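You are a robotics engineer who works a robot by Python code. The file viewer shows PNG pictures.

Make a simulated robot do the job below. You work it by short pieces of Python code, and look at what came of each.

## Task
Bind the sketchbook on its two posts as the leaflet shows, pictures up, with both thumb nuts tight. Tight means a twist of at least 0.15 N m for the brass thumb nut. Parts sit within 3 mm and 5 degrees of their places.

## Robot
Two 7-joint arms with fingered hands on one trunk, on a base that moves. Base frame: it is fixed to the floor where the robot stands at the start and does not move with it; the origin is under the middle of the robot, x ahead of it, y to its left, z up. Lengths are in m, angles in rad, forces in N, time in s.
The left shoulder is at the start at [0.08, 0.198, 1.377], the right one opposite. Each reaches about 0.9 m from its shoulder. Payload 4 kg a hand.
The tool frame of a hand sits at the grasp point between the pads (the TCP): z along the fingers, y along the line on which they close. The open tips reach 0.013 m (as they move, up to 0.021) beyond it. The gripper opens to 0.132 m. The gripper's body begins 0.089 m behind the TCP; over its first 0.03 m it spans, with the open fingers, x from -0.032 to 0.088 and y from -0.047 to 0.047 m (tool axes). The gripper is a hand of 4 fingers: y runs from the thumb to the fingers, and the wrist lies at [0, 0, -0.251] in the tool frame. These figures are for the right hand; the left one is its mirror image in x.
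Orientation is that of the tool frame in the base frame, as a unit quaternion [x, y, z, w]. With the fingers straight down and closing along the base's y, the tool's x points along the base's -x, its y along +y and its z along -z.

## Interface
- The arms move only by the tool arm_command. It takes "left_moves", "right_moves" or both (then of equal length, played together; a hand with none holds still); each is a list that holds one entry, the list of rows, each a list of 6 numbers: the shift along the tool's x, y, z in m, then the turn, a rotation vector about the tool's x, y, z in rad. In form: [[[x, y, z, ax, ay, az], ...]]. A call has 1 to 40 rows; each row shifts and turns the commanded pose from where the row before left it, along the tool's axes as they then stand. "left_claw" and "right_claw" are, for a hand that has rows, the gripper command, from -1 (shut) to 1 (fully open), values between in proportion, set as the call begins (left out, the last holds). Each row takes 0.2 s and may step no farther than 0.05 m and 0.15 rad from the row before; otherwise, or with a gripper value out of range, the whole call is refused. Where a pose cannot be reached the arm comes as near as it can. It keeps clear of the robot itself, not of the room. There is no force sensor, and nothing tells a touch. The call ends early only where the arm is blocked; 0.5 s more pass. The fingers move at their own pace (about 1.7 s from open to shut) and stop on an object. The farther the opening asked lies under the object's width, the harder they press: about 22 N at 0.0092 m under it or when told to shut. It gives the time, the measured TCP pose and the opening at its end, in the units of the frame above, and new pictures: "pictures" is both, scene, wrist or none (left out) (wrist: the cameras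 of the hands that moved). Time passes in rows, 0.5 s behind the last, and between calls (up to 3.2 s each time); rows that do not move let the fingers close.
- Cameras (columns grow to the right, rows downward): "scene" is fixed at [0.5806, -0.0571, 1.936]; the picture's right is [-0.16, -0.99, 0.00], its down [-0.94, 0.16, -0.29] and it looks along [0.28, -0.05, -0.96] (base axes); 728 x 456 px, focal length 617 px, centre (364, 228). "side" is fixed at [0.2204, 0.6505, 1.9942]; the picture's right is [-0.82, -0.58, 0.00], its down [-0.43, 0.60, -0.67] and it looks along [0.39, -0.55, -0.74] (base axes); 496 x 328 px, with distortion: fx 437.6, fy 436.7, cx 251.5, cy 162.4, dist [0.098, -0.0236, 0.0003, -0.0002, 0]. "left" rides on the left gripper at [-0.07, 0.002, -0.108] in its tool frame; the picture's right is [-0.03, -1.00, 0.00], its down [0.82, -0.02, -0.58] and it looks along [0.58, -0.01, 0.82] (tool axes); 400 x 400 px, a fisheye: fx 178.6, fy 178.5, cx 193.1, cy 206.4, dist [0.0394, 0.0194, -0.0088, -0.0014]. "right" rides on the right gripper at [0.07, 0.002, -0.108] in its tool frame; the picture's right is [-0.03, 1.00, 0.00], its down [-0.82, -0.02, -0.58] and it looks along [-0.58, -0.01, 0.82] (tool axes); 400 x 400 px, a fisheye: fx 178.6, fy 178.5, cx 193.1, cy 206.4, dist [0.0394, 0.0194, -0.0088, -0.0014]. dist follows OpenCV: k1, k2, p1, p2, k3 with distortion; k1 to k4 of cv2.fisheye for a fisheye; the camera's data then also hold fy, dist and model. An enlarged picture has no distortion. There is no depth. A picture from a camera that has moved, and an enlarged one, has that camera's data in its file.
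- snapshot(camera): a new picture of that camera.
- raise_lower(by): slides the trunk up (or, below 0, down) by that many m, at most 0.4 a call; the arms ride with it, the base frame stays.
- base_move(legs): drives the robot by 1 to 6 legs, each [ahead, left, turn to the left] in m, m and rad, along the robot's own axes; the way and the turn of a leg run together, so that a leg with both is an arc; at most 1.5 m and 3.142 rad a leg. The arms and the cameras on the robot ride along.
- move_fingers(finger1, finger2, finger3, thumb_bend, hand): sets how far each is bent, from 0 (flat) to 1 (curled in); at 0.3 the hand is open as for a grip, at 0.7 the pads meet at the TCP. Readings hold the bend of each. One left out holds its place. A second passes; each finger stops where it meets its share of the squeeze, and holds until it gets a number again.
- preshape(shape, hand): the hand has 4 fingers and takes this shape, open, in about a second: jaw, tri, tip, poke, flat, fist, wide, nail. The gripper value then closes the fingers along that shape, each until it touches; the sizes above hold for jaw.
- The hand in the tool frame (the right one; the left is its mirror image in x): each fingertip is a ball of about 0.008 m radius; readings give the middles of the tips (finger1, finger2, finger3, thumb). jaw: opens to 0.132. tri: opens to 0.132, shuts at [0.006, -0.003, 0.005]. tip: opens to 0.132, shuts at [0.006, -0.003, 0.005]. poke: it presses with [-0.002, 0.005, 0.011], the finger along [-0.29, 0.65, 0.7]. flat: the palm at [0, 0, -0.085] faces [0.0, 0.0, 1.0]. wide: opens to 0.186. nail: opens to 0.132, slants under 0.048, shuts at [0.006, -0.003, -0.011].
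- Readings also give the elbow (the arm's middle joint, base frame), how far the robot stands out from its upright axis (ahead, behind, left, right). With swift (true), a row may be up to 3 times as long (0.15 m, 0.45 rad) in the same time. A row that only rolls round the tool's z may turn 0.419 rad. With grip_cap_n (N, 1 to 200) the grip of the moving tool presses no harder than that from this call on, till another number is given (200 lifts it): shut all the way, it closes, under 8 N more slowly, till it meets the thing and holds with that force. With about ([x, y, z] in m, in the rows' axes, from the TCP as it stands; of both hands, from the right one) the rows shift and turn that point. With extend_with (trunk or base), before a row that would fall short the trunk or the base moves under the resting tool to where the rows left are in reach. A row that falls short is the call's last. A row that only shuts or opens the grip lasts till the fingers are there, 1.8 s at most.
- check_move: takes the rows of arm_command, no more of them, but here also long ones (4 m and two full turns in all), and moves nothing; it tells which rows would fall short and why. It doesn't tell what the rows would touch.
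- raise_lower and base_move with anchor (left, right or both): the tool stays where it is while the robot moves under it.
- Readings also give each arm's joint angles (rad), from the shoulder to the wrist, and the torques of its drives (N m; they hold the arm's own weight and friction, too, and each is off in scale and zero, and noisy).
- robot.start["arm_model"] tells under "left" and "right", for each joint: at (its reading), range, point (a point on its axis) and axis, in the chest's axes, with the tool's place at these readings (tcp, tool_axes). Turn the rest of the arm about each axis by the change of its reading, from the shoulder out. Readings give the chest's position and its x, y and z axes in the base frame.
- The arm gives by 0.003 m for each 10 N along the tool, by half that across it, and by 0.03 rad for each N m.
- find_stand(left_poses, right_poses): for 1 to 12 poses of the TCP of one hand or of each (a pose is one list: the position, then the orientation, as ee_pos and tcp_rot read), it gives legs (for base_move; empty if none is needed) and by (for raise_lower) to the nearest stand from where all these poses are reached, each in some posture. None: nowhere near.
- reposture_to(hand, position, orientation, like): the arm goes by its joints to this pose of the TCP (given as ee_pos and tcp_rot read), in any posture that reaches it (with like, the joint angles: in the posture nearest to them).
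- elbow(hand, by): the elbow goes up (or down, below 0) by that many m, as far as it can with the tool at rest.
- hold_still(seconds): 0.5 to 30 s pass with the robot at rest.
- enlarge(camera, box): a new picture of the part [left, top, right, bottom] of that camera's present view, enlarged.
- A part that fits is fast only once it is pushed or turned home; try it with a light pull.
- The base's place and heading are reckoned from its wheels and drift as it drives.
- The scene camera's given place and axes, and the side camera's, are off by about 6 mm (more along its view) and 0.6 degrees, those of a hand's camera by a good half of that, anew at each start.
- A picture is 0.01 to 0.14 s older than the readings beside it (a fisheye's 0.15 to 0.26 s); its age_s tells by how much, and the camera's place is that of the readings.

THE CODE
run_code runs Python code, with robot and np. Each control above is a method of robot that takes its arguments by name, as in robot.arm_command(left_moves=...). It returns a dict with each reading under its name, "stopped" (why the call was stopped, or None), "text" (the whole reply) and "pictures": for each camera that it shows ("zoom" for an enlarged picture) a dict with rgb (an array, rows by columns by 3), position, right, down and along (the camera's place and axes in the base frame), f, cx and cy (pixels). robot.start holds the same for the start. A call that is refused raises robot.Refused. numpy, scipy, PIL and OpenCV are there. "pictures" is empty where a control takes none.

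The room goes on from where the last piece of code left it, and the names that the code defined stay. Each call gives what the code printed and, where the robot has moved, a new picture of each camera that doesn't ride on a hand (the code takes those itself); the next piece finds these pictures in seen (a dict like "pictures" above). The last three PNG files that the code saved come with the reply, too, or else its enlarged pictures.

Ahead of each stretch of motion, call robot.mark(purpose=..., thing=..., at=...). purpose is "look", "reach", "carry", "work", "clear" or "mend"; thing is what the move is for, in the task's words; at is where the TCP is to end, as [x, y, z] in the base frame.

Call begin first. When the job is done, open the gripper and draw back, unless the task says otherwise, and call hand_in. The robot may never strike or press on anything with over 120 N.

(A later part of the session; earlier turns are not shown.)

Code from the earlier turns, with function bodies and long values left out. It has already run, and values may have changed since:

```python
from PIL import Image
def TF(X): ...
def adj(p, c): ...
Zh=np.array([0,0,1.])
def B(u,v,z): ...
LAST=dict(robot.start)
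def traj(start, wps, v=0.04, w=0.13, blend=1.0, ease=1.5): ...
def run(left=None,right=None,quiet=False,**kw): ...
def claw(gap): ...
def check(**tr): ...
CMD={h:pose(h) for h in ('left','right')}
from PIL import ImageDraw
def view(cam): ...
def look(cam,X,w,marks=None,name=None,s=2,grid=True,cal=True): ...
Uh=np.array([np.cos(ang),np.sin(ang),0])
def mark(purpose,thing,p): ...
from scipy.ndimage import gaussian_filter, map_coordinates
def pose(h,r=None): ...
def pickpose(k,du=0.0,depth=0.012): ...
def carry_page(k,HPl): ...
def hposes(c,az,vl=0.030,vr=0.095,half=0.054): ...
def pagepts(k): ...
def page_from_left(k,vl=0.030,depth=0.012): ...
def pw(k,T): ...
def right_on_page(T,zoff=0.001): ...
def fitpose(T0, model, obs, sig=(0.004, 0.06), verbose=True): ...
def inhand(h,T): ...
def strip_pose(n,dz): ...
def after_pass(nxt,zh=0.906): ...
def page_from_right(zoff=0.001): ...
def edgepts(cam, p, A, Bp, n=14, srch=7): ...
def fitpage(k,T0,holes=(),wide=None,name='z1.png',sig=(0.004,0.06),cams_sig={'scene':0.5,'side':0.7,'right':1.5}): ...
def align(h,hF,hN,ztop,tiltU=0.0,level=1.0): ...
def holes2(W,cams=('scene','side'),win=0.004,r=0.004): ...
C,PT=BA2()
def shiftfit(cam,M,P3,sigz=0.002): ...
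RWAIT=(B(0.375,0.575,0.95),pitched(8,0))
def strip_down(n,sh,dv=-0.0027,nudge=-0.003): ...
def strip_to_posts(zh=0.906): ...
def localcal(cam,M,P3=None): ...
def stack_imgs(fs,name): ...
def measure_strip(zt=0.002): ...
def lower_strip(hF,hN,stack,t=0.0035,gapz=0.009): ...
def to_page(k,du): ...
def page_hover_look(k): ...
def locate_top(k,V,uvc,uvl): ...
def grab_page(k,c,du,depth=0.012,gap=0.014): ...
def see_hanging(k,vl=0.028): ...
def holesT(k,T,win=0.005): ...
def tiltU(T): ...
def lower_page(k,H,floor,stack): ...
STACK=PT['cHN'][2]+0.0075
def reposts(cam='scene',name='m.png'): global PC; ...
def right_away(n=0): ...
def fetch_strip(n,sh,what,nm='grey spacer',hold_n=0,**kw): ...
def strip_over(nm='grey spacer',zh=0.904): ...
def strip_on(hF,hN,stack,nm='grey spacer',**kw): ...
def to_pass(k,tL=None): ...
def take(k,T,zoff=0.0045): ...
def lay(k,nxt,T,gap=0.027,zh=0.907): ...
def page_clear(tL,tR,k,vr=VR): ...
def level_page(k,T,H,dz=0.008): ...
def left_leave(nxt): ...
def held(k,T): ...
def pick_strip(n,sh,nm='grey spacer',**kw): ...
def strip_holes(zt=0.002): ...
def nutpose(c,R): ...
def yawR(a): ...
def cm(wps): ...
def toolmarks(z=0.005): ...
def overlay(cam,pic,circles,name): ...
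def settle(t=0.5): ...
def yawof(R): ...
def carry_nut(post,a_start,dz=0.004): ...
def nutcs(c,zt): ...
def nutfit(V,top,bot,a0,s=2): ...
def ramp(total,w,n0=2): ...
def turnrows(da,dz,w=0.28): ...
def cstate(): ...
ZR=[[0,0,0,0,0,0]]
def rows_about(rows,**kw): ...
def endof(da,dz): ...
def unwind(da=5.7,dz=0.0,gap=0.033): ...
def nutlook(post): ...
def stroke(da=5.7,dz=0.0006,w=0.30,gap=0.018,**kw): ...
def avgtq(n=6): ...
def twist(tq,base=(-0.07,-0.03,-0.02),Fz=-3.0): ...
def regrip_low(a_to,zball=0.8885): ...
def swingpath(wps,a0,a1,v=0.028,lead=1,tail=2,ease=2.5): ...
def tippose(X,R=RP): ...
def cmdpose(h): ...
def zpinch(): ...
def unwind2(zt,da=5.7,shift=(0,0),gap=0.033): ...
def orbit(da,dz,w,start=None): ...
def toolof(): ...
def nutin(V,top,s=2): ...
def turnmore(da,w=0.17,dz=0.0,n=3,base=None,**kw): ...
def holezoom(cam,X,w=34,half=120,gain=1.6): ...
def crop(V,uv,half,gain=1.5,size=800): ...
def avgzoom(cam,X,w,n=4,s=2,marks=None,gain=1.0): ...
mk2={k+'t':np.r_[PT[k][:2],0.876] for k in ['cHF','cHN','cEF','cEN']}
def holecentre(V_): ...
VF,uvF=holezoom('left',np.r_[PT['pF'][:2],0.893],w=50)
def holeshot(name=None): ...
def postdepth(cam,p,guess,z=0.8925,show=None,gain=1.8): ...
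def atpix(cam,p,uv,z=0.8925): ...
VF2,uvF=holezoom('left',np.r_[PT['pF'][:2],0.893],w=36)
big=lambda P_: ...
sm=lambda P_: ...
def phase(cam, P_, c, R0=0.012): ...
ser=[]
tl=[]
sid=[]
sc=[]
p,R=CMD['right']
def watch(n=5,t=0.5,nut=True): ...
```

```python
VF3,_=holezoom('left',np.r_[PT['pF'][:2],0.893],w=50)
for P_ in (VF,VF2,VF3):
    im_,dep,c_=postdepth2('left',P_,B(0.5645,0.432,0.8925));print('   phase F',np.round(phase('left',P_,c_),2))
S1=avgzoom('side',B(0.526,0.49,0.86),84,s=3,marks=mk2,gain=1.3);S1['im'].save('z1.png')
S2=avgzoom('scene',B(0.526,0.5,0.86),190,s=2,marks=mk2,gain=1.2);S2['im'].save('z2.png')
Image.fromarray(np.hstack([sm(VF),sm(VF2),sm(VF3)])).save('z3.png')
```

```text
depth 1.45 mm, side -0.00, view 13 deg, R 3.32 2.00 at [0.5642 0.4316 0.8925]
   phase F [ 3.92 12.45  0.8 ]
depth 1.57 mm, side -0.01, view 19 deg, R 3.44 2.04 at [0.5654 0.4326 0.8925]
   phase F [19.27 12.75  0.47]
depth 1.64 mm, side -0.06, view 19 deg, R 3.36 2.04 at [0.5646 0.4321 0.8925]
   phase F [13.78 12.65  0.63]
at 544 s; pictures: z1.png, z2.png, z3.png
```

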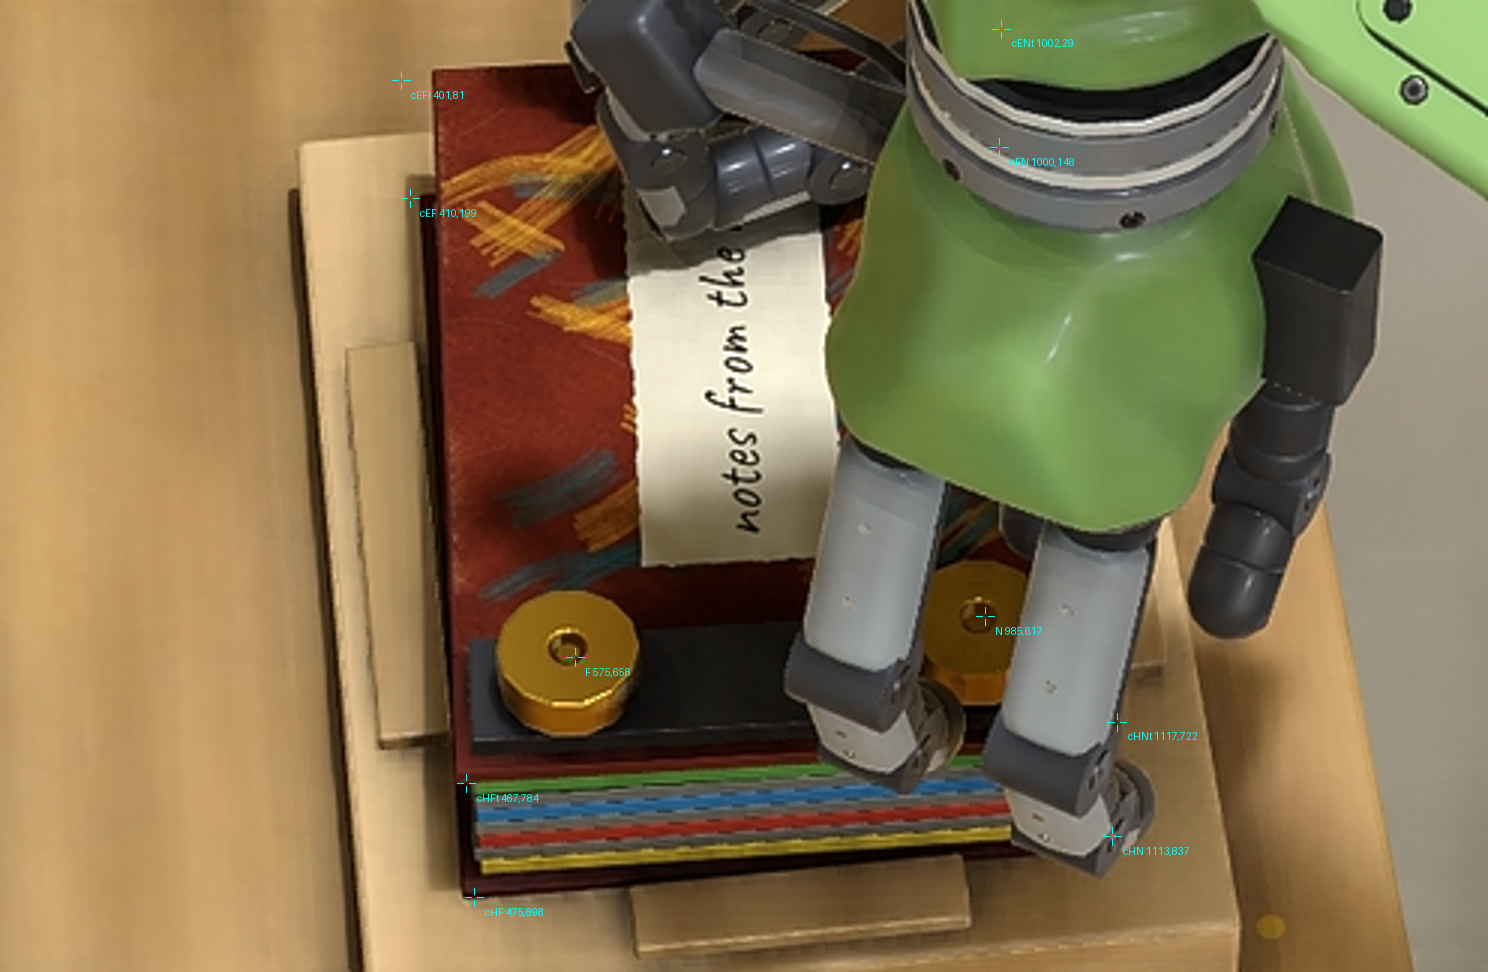

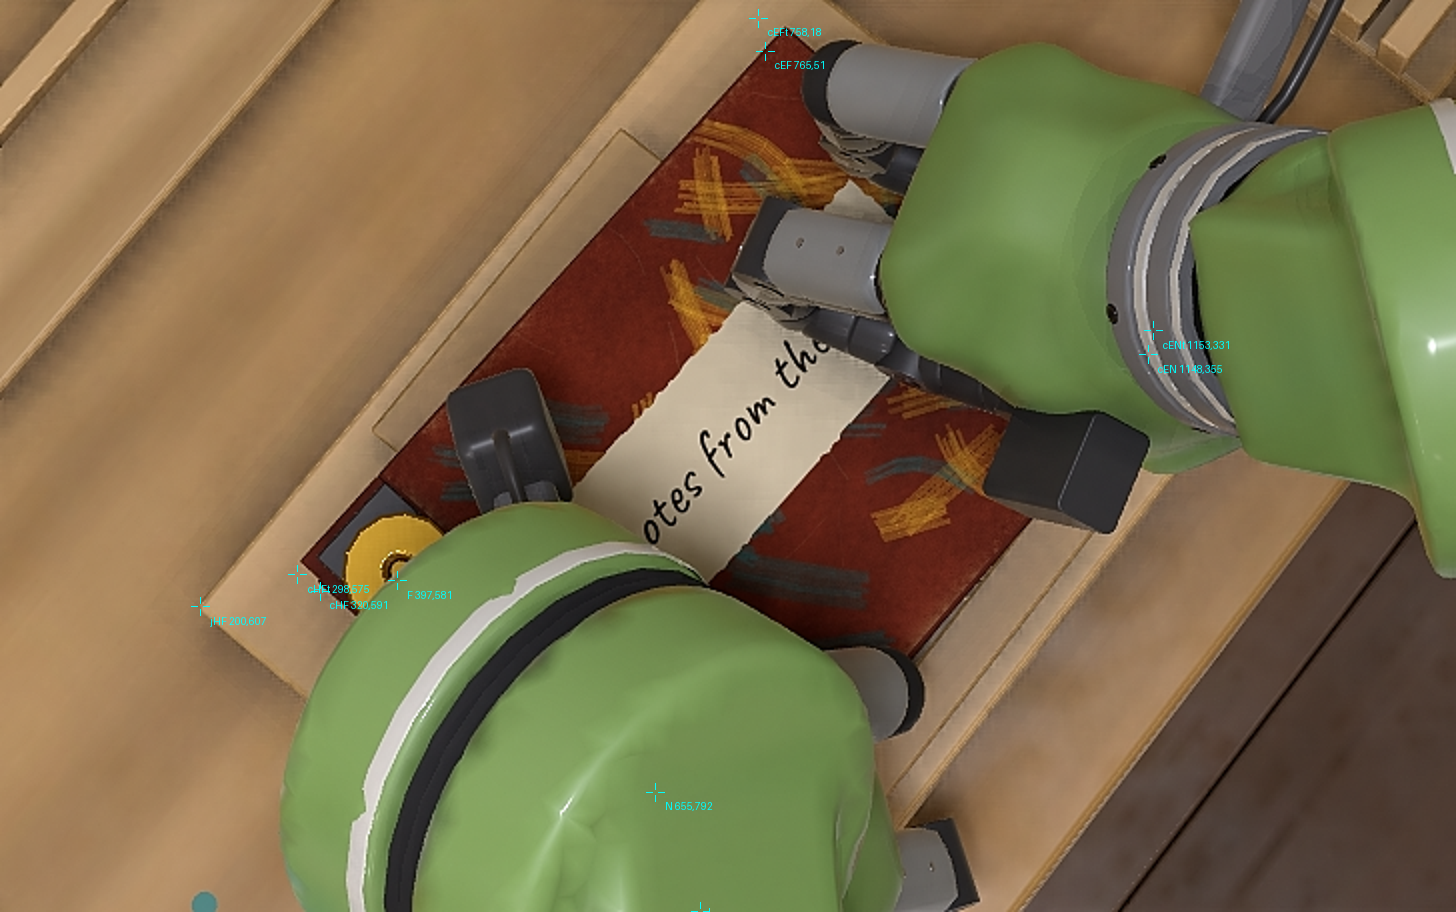

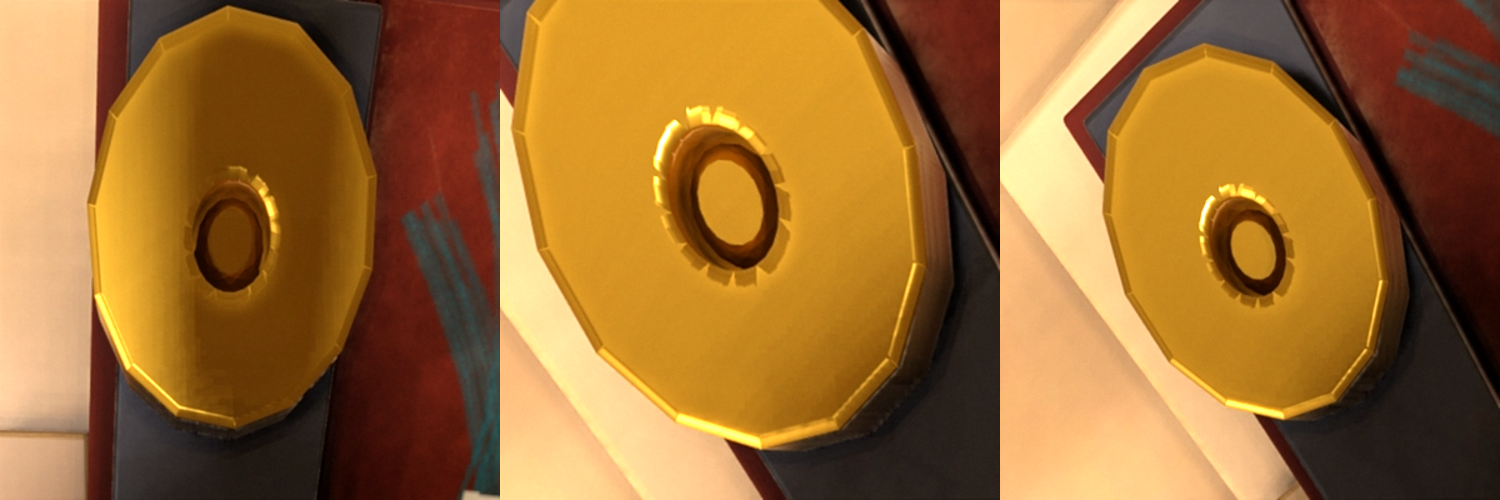

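```python
S3=avgzoom('side',B(0.535,0.42,0.858),44,n=6,s=3,gain=1.5);S3['im'].save('z1.png')
vr=view('right');print(TF(vr['position']),TF(vr['along']))
Image.fromarray(vr['rgb']).resize((1000,1000),Image.BICUBIC).save('z2.png')
print([np.round(TF(RWAIT[0]),3)],TF(RWAIT[1][:,2]).round(2),TF(CMD['right'][1][:,2]).round(2),TF(CMD['right'][1][:,1]).round(2),TF(CMD['right'][1][:,0]).round(2))
print(STACK)
```

```text
[0.4899 0.6378 0.9844] [ 0.2793 -0.6734 -0.6845]
[array([0.375, 0.575, 0.95 ])] [0.99 0.14 0.  ] [ 0.51 -0.14 -0.85] [-0.82  0.22 -0.53] [0.26 0.97 0.  ]
0.8475965825848121
at 544 s; pictures: z1.png, z2.png
```

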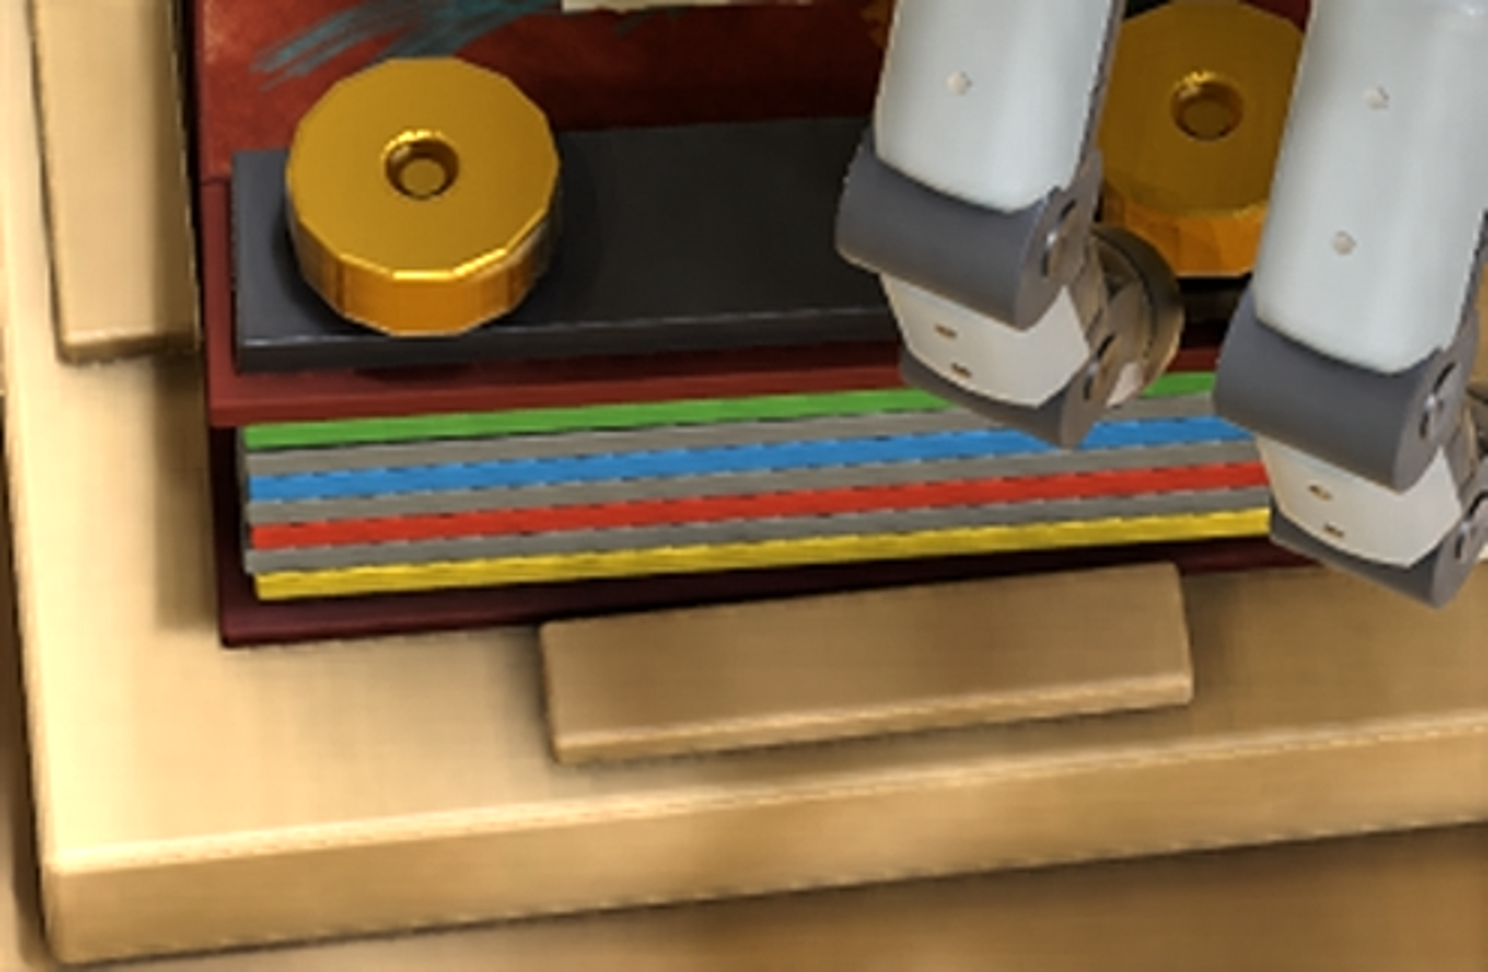

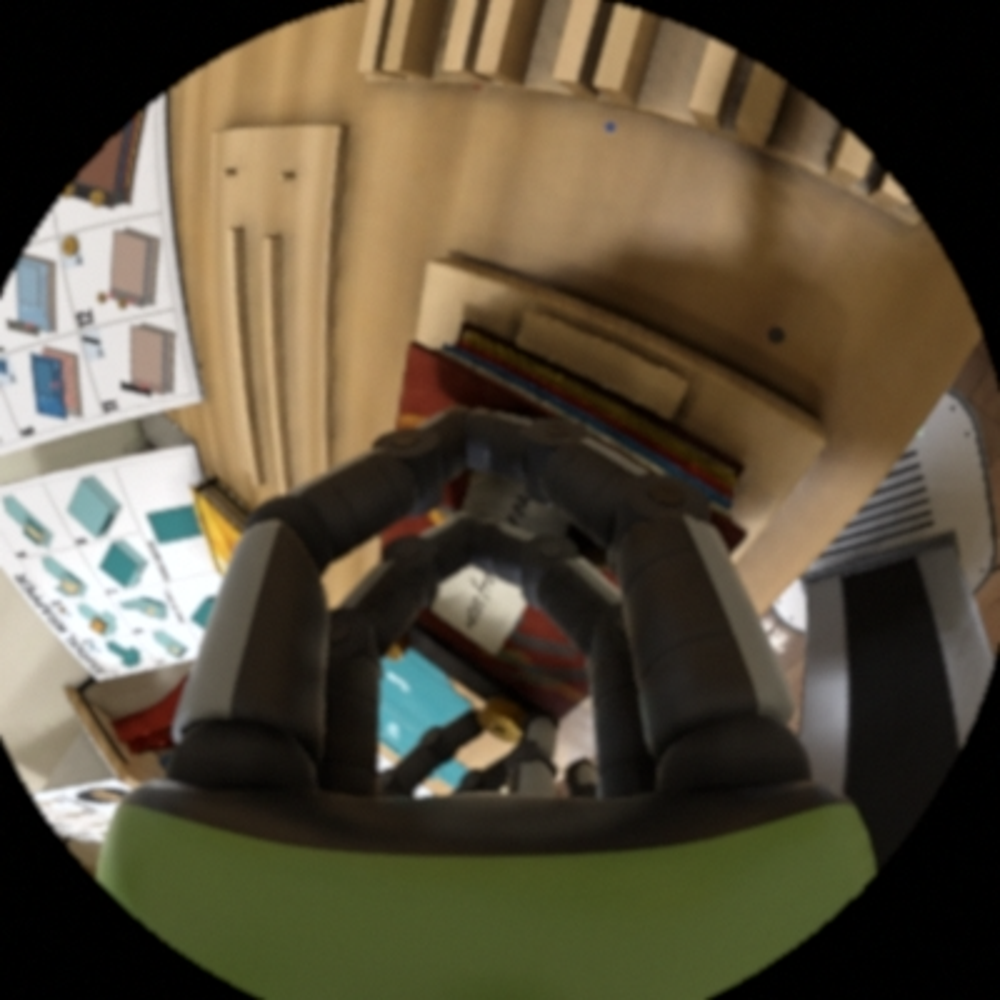

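```python
PF=avgzoom('right',B(0.577,0.578,0.858),50,s=3,gain=2.2);PN=avgzoom('right',B(0.466,0.578,0.858),50,s=3,gain=3.0)
def grid(im,step=100):
    im=im.copy();d=ImageDraw.Draw(im)
    for x in range(0,im.width,step): d.line([x,0,x,8],fill=(0,255,255));d.text((x+2,8),str(x),fill=(0,255,255))
    for y in range(0,im.height,step): d.line([0,y,8,y],fill=(0,255,255));d.text((10,y),str(y),fill=(0,255,255))
    return im
grid(PF['im']).save('z1.png');grid(PN['im']).save('z2.png')
```

```text
at 544 s; pictures: z1.png, z2.png
```

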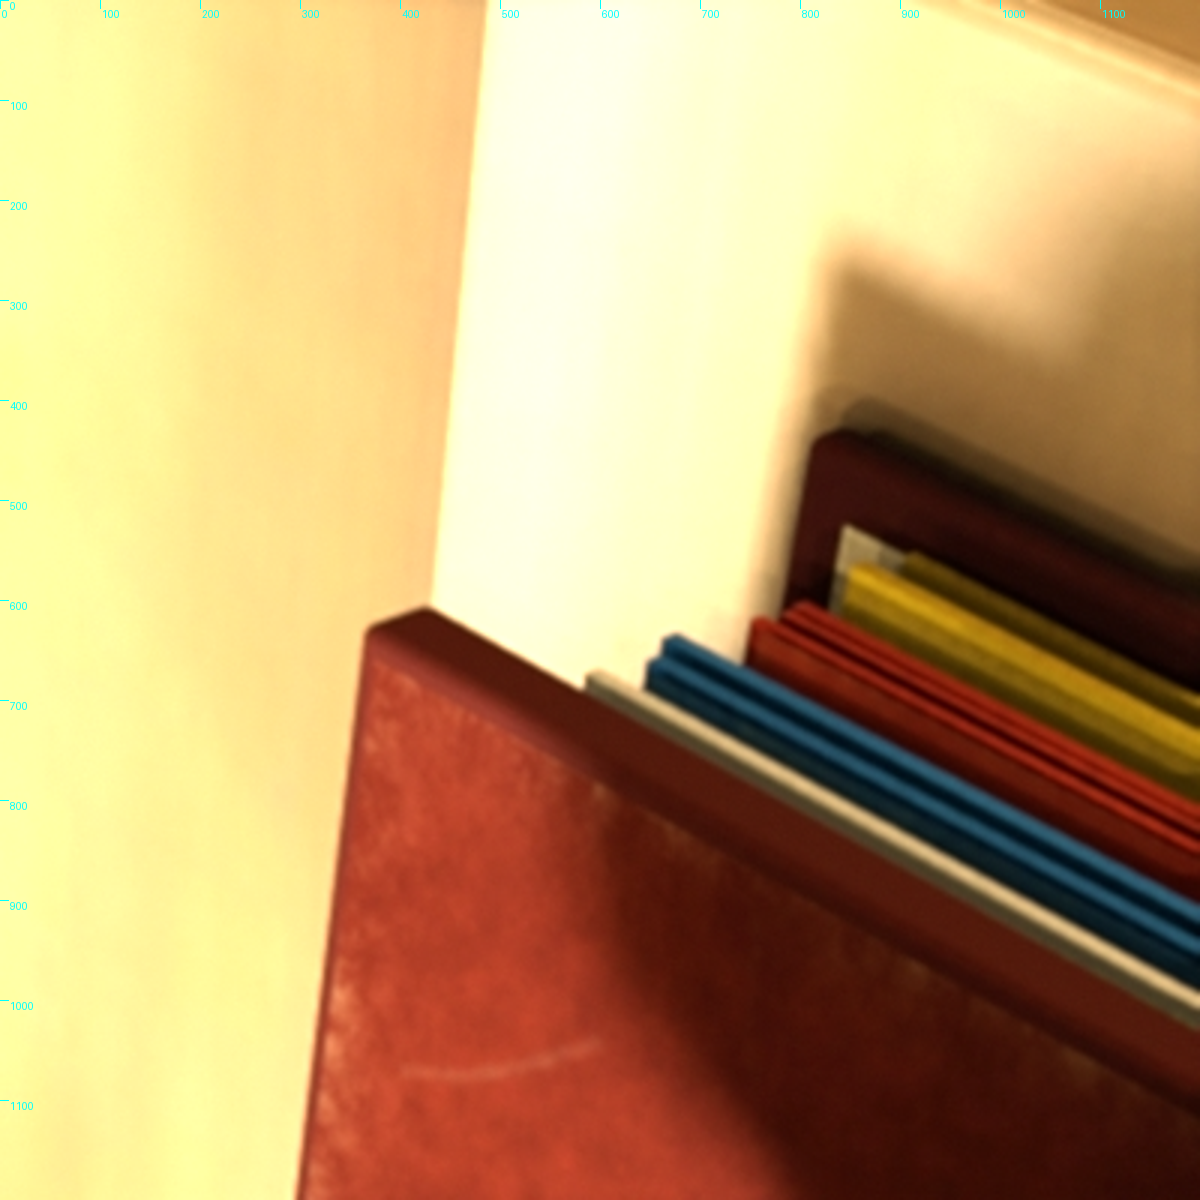

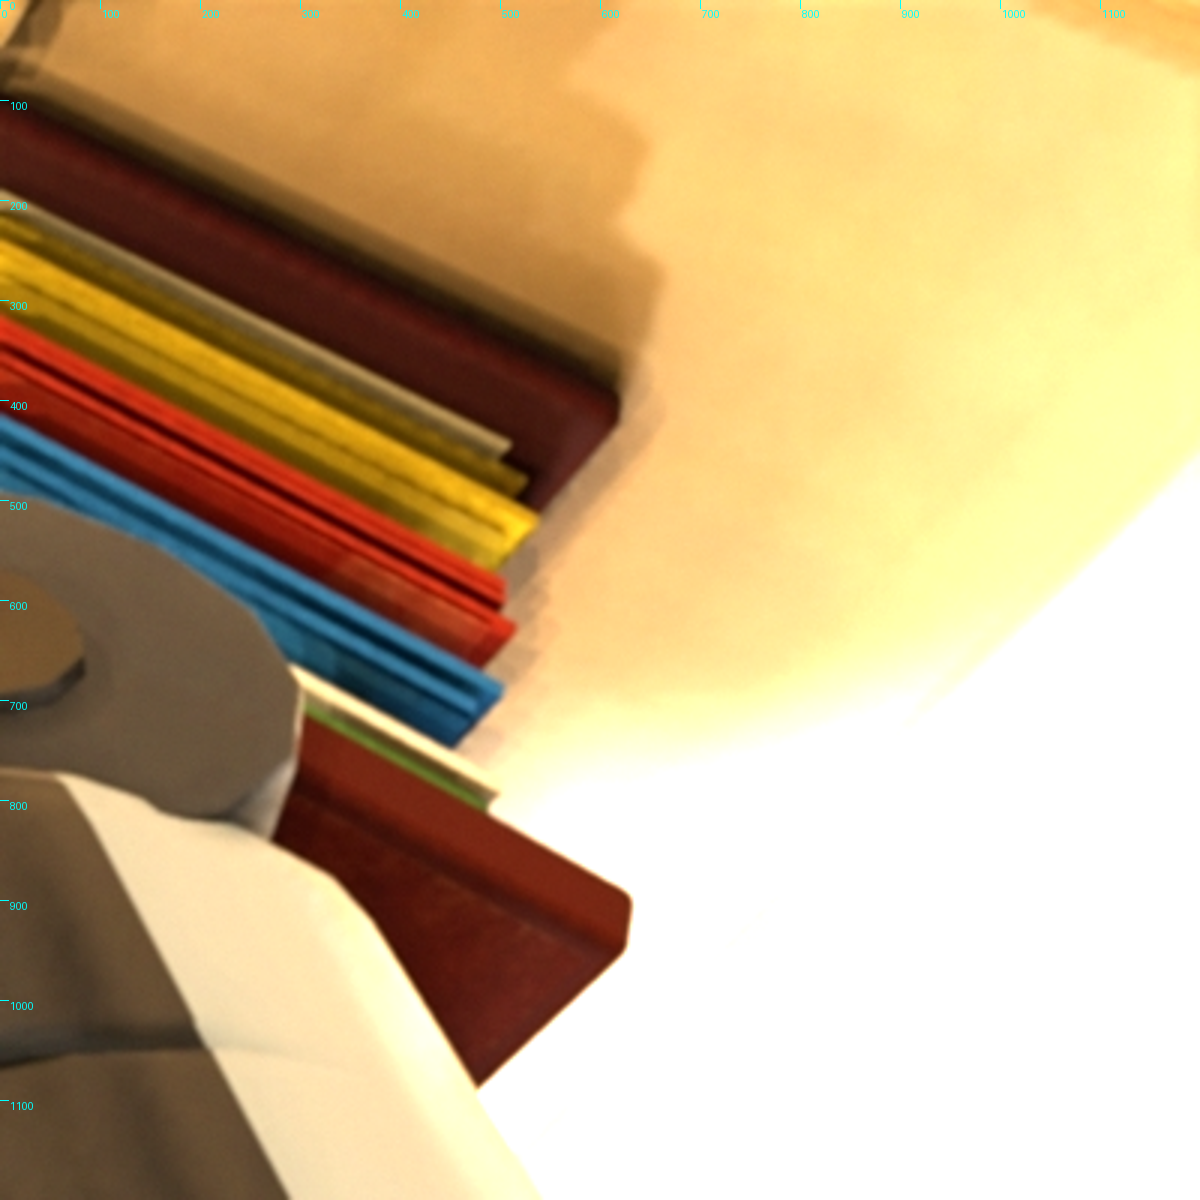

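```python
cor={'back':((812,445),(618,425),0.8401),'yellow':((850,568),(538,522),0.8438),'red':((753,622),(516,630),0.8518),'blue':((663,637),(502,690),0.8582),'green':((588,675),(498,795),0.8652),'cover':((366,632),(627,950),0.876)}
res={}
for k,(a_,b_,z) in cor.items():
    f1=TF(atpix('right',PF,np.array(a_)/3-0.5,z));n1=TF(atpix('right',PN,np.array(b_)/3-0.5,z));res[k]=(f1,n1)
    d=f1-n1;print(k,'far',f1.round(4),'near',n1.round(4),'width',np.hypot(d[0],d[1]).round(4),'mid',((f1+n1)/2).round(4),'yaw cw deg',np.degrees(np.arctan2(d[1],d[0])).round(2))
# spine lines from the side camera
sp={'strip':((243,372),(880,338),0.876),'cover':((212,427),(900,390),0.872),'green':((247,449),(920,409),0.868),'sp3':((250,475),(1220,417),0.864),'blue':((250,502),(1240,440),0.860),'sp2':((252,524),(1255,462),0.856),'red':((252,548),(1262,485),0.852),'sp1':((256,575),(1268,508),0.848),'yellow':((260,600),(1268,533),0.844-0.004),'back':((224,647),(1310,567),0.836)}
for k,(a_,b_,z) in sp.items():
    f1=TF(atpix('side',S3,np.array(a_)/3-0.5,z));n1=TF(atpix('side',S3,np.array(b_)/3-0.5,z));d=f1-n1;print(k,f1.round(4),np.degrees(np.arctan2(d[1],d[0])).round(2))
```

```text
back far [0.5805 0.5816 0.8401] near [0.4648 0.5785 0.8401] width 0.1157 mid [0.5227 0.58   0.8401] yaw cw deg 1.56
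yellow far [0.5753 0.5788 0.8438] near [0.4656 0.5748 0.8438] width 0.1098 mid [0.5204 0.5768 0.8438] yaw cw deg 2.12
red far [0.5748 0.5784 0.8518] near [0.4651 0.5739 0.8518] width 0.1097 mid [0.52   0.5761 0.8518] yaw cw deg 2.35
blue far [0.5749 0.5791 0.8582] near [0.4654 0.5746 0.8582] width 0.1096 mid [0.5202 0.5768 0.8582] yaw cw deg 2.39
green far [0.5736 0.5797 0.8652] near [0.4646 0.5742 0.8652] width 0.1091 mid [0.5191 0.577  0.8652] yaw cw deg 2.87
cover far [0.5762 0.5829 0.876 ] near [0.4607 0.5771 0.876 ] width 0.1157 mid [0.5185 0.58   0.876 ] yaw cw deg 2.86
strip [0.5802 0.4261 0.876 ] 3.03
cover [0.5835 0.4231 0.872 ] 3.01
green [0.5804 0.423  0.868 ] 2.63
sp3 [0.5803 0.4229 0.864 ] 2.61
blue [0.5805 0.4226 0.86  ] 2.42
sp2 [0.5805 0.4229 0.856 ] 2.49
red [0.5806 0.4229 0.852 ] 2.45
sp1 [0.5804 0.4225 0.848 ] 2.2
yellow [0.5802 0.4251 0.84  ] 2.19
back [0.5839 0.4229 0.836 ] 1.71
at 544 s; pictures: none, as the robot has not moved
```

```python
Rr=CMD['right'][1];off_b=Rr@np.array([0.018,0.028,0.005])
tcp_for=lambda u,v,z:B(u,v,z)-off_b
w1=traj(CMD['right'],[(B(0.505,0.55,0.905),Rr),(tcp_for(0.447,0.565,0.886),Rr)],v=0.025,ease=2)
w2=traj(w1[-1],[(tcp_for(0.448,0.565,0.868),Rr,0.008),(tcp_for(0.4535,0.565,0.866),Rr,0.004)],ease=1.5)
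ck=check(right=w1+w2);print(ck,len(w1),len(w2))
assert 'short' not in ck.replace('none would fall short','').replace('no row would fall short','') or 'all' in ck.lower()
```

```text
every row is in reach
right  5 6
at 544 s; pictures: scene, side
```

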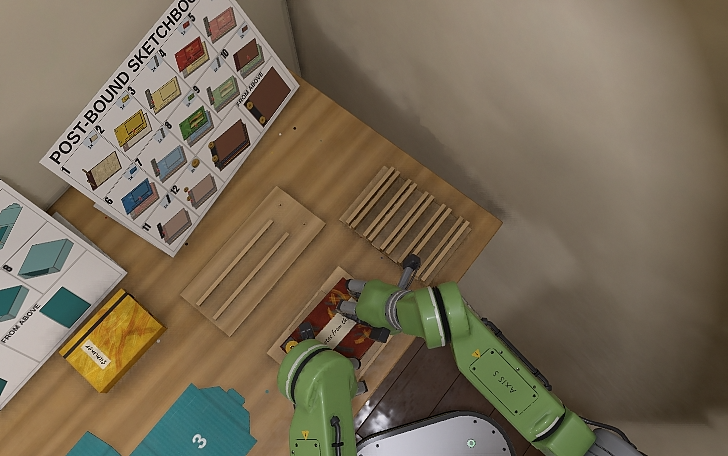

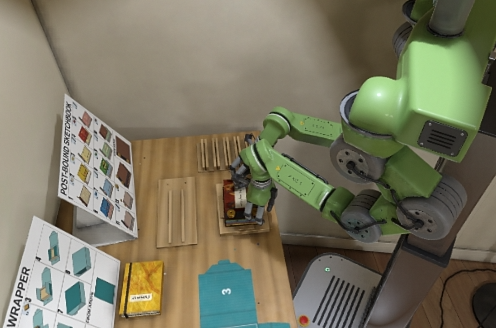

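```python
mark('mend','front cover',w2[-1][0])
r=run(right=w1,quiet=True)
r=run(right=[w1[-1]]+w2,right_claw=claw(0.04));settle()
def ball():
    p,R=pose('right');t=np.array(LAST['right_fingertips']);print('balls',[TF(p+R@x).round(4).tolist() for x in t]);return p+R@t[0]
ball()
def corners(name='z1.png'):
    S=avgzoom('side',B(0.575,0.56,0.86),30,n=3,s=2,gain=1.5);Q=avgzoom('right',B(0.466,0.572,0.862),60,n=2,s=2,gain=2.0)
    o=Image.new('RGB',(S['im'].width+800,800));o.paste(grid(S['im']),(0,0));o.paste(grid(Q['im']),(S['im'].width,0));o.save(name);return S,Q
S4,Q4=corners()
```

```text
left at [0.4743 0.4228 0.8971] off mm [ 0.3 -0.7  4.2] rot [0.     0.     0.0054] gap 0.0336 q [-0.17 -1.17  1.63  1.2   0.68 -2.04  2.46] elb [0.26 0.2  1.16]
right at [0.4696 0.5435 0.8853] off mm [0.4 1.3 0.2] rot [-0.0002 -0.      0.0004] gap 0.0404 q [-0.56 -0.49  0.62  1.72  2.86  1.57 -0.79] elb [0.04 0.56 1.05]
t 547.6 chest [0.3175, -0.1901, 1.3584] stopped None
balls [[0.4541, 0.5667, 0.8655], [0.4455, 0.5311, 0.8662], [0.4909, 0.5187, 0.8957], [0.4996, 0.5539, 0.8954]]
at 548 s; pictures: scene, side, z1.png
```

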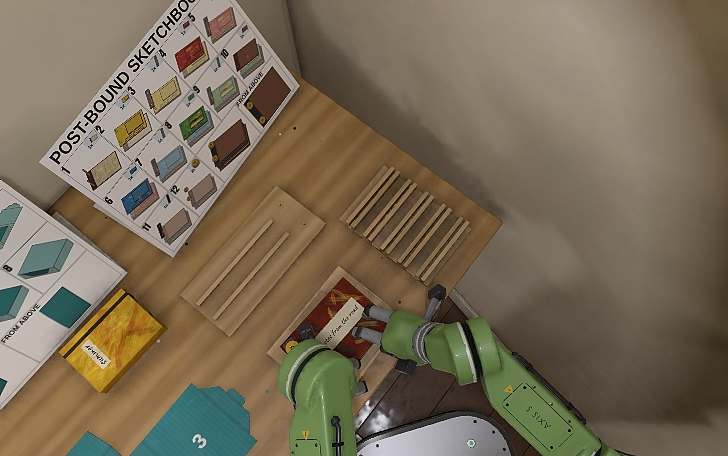

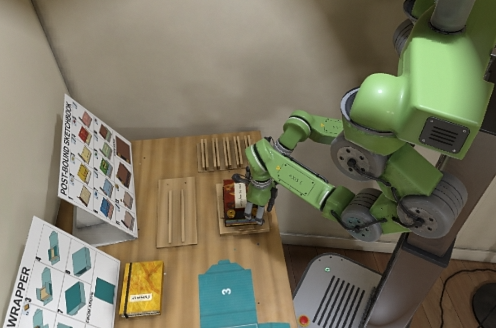

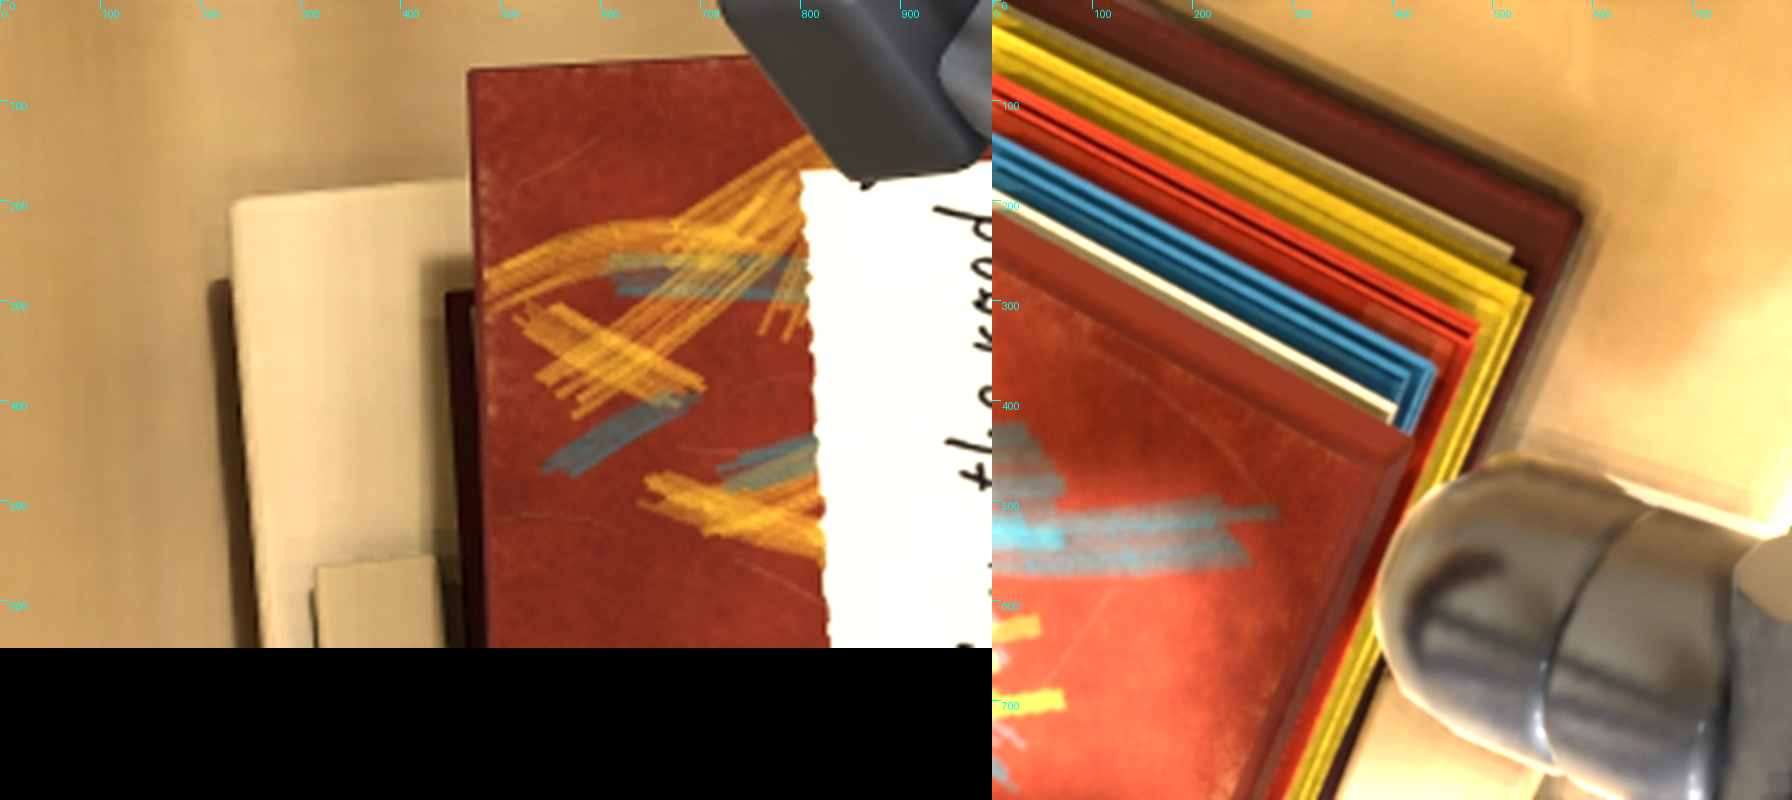

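```python
p,R=CMD['right'];d=0.0056*Uh+0.0005*Zh;mark('mend','front cover',p+d)
r=run(right=[(p+d*k,R) for k in(0.3,0.58,0.82,1.0)]);settle();ball();S4,Q4=corners()
```

```text
left at [0.474  0.4237 0.8965] off mm [0.  0.3 3.6] rot [0.     0.     0.0054] gap 0.0336 q [-0.17 -1.17  1.63  1.2   0.68 -2.04  2.46] elb [0.26 0.2  1.16]
right at [0.474  0.5441 0.8857] off mm [-0.8  1.9  0.1] rot [-0.0019  0.     -0.0016] gap 0.0408 q [-0.56 -0.48  0.62  1.7   2.85  1.58 -0.79] elb [0.04 0.56 1.05]
t 549.2 chest [0.3174, -0.1902, 1.3584] stopped None
balls [[0.4572, 0.5669, 0.8669], [0.4502, 0.5318, 0.8669], [0.4955, 0.5193, 0.8964], [0.5042, 0.5546, 0.8961]]
at 550 s; pictures: scene, side, z1.png
```

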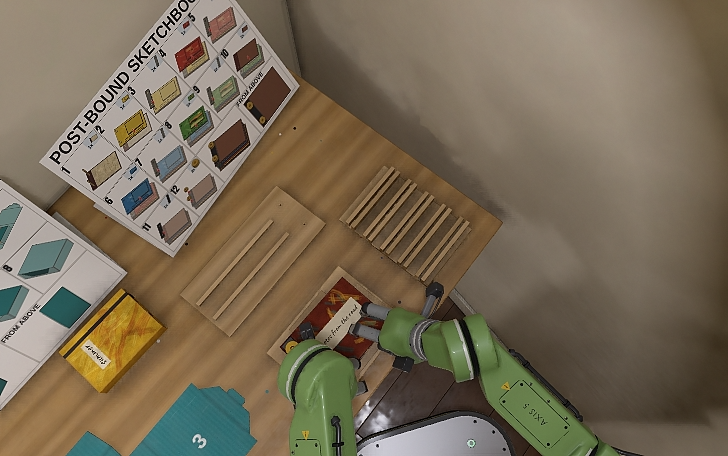

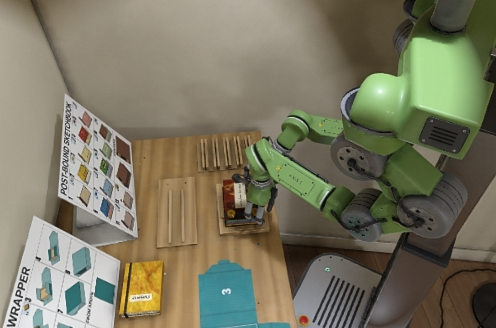

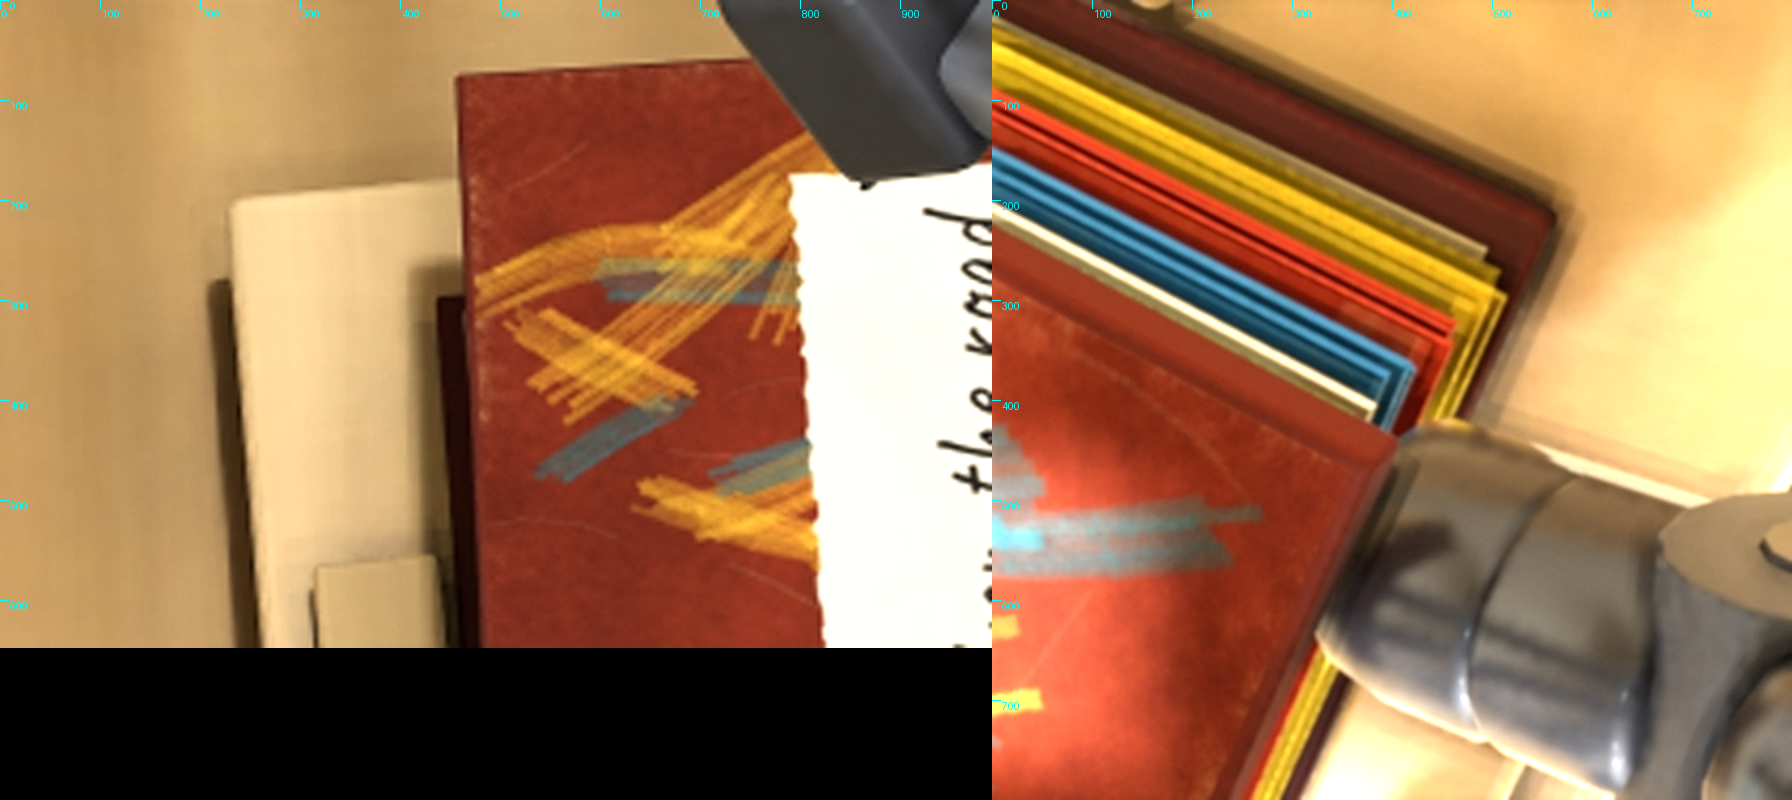

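```python
p,R=CMD['right'];d=0.004*Uh-0.0005*Zh;mark('mend','front cover',p+d)
r=run(right=[(p+d*k,R) for k in(0.3,0.58,0.82,1.0)]);settle();ball();print(LAST['right_joint torques']);S4,Q4=corners()
S1=avgzoom('side',B(0.526,0.49,0.86),84,n=2,s=3,marks=mk2,gain=1.3);S1['im'].save('z2.png')
```

```text
left at [0.4742 0.4237 0.8965] off mm [0.1 0.3 3.6] rot [0.     0.     0.0054] gap 0.0336 q [-0.17 -1.17  1.63  1.2   0.68 -2.04  2.46] elb [0.26 0.2  1.16]
right at [0.4782 0.5443 0.8844] off mm [-0.6  2.2 -0.7] rot [-0.0008 -0.0018  0.0009] gap 0.041 q [-0.56 -0.46  0.62  1.69  2.85  1.57 -0.79] elb [0.05 0.56 1.05]
t 550.8 chest [0.3175, -0.1901, 1.3584] stopped None
balls [[0.4627, 0.5674, 0.8651], [0.4544, 0.5322, 0.8653], [0.4998, 0.5199, 0.8947], [0.5085, 0.5551, 0.8943]]
[0.52, 4.48, 9.37, 8.3, -0.07, -0.51, -0.03]
at 552 s; pictures: scene, side, z1.png, z2.png
```

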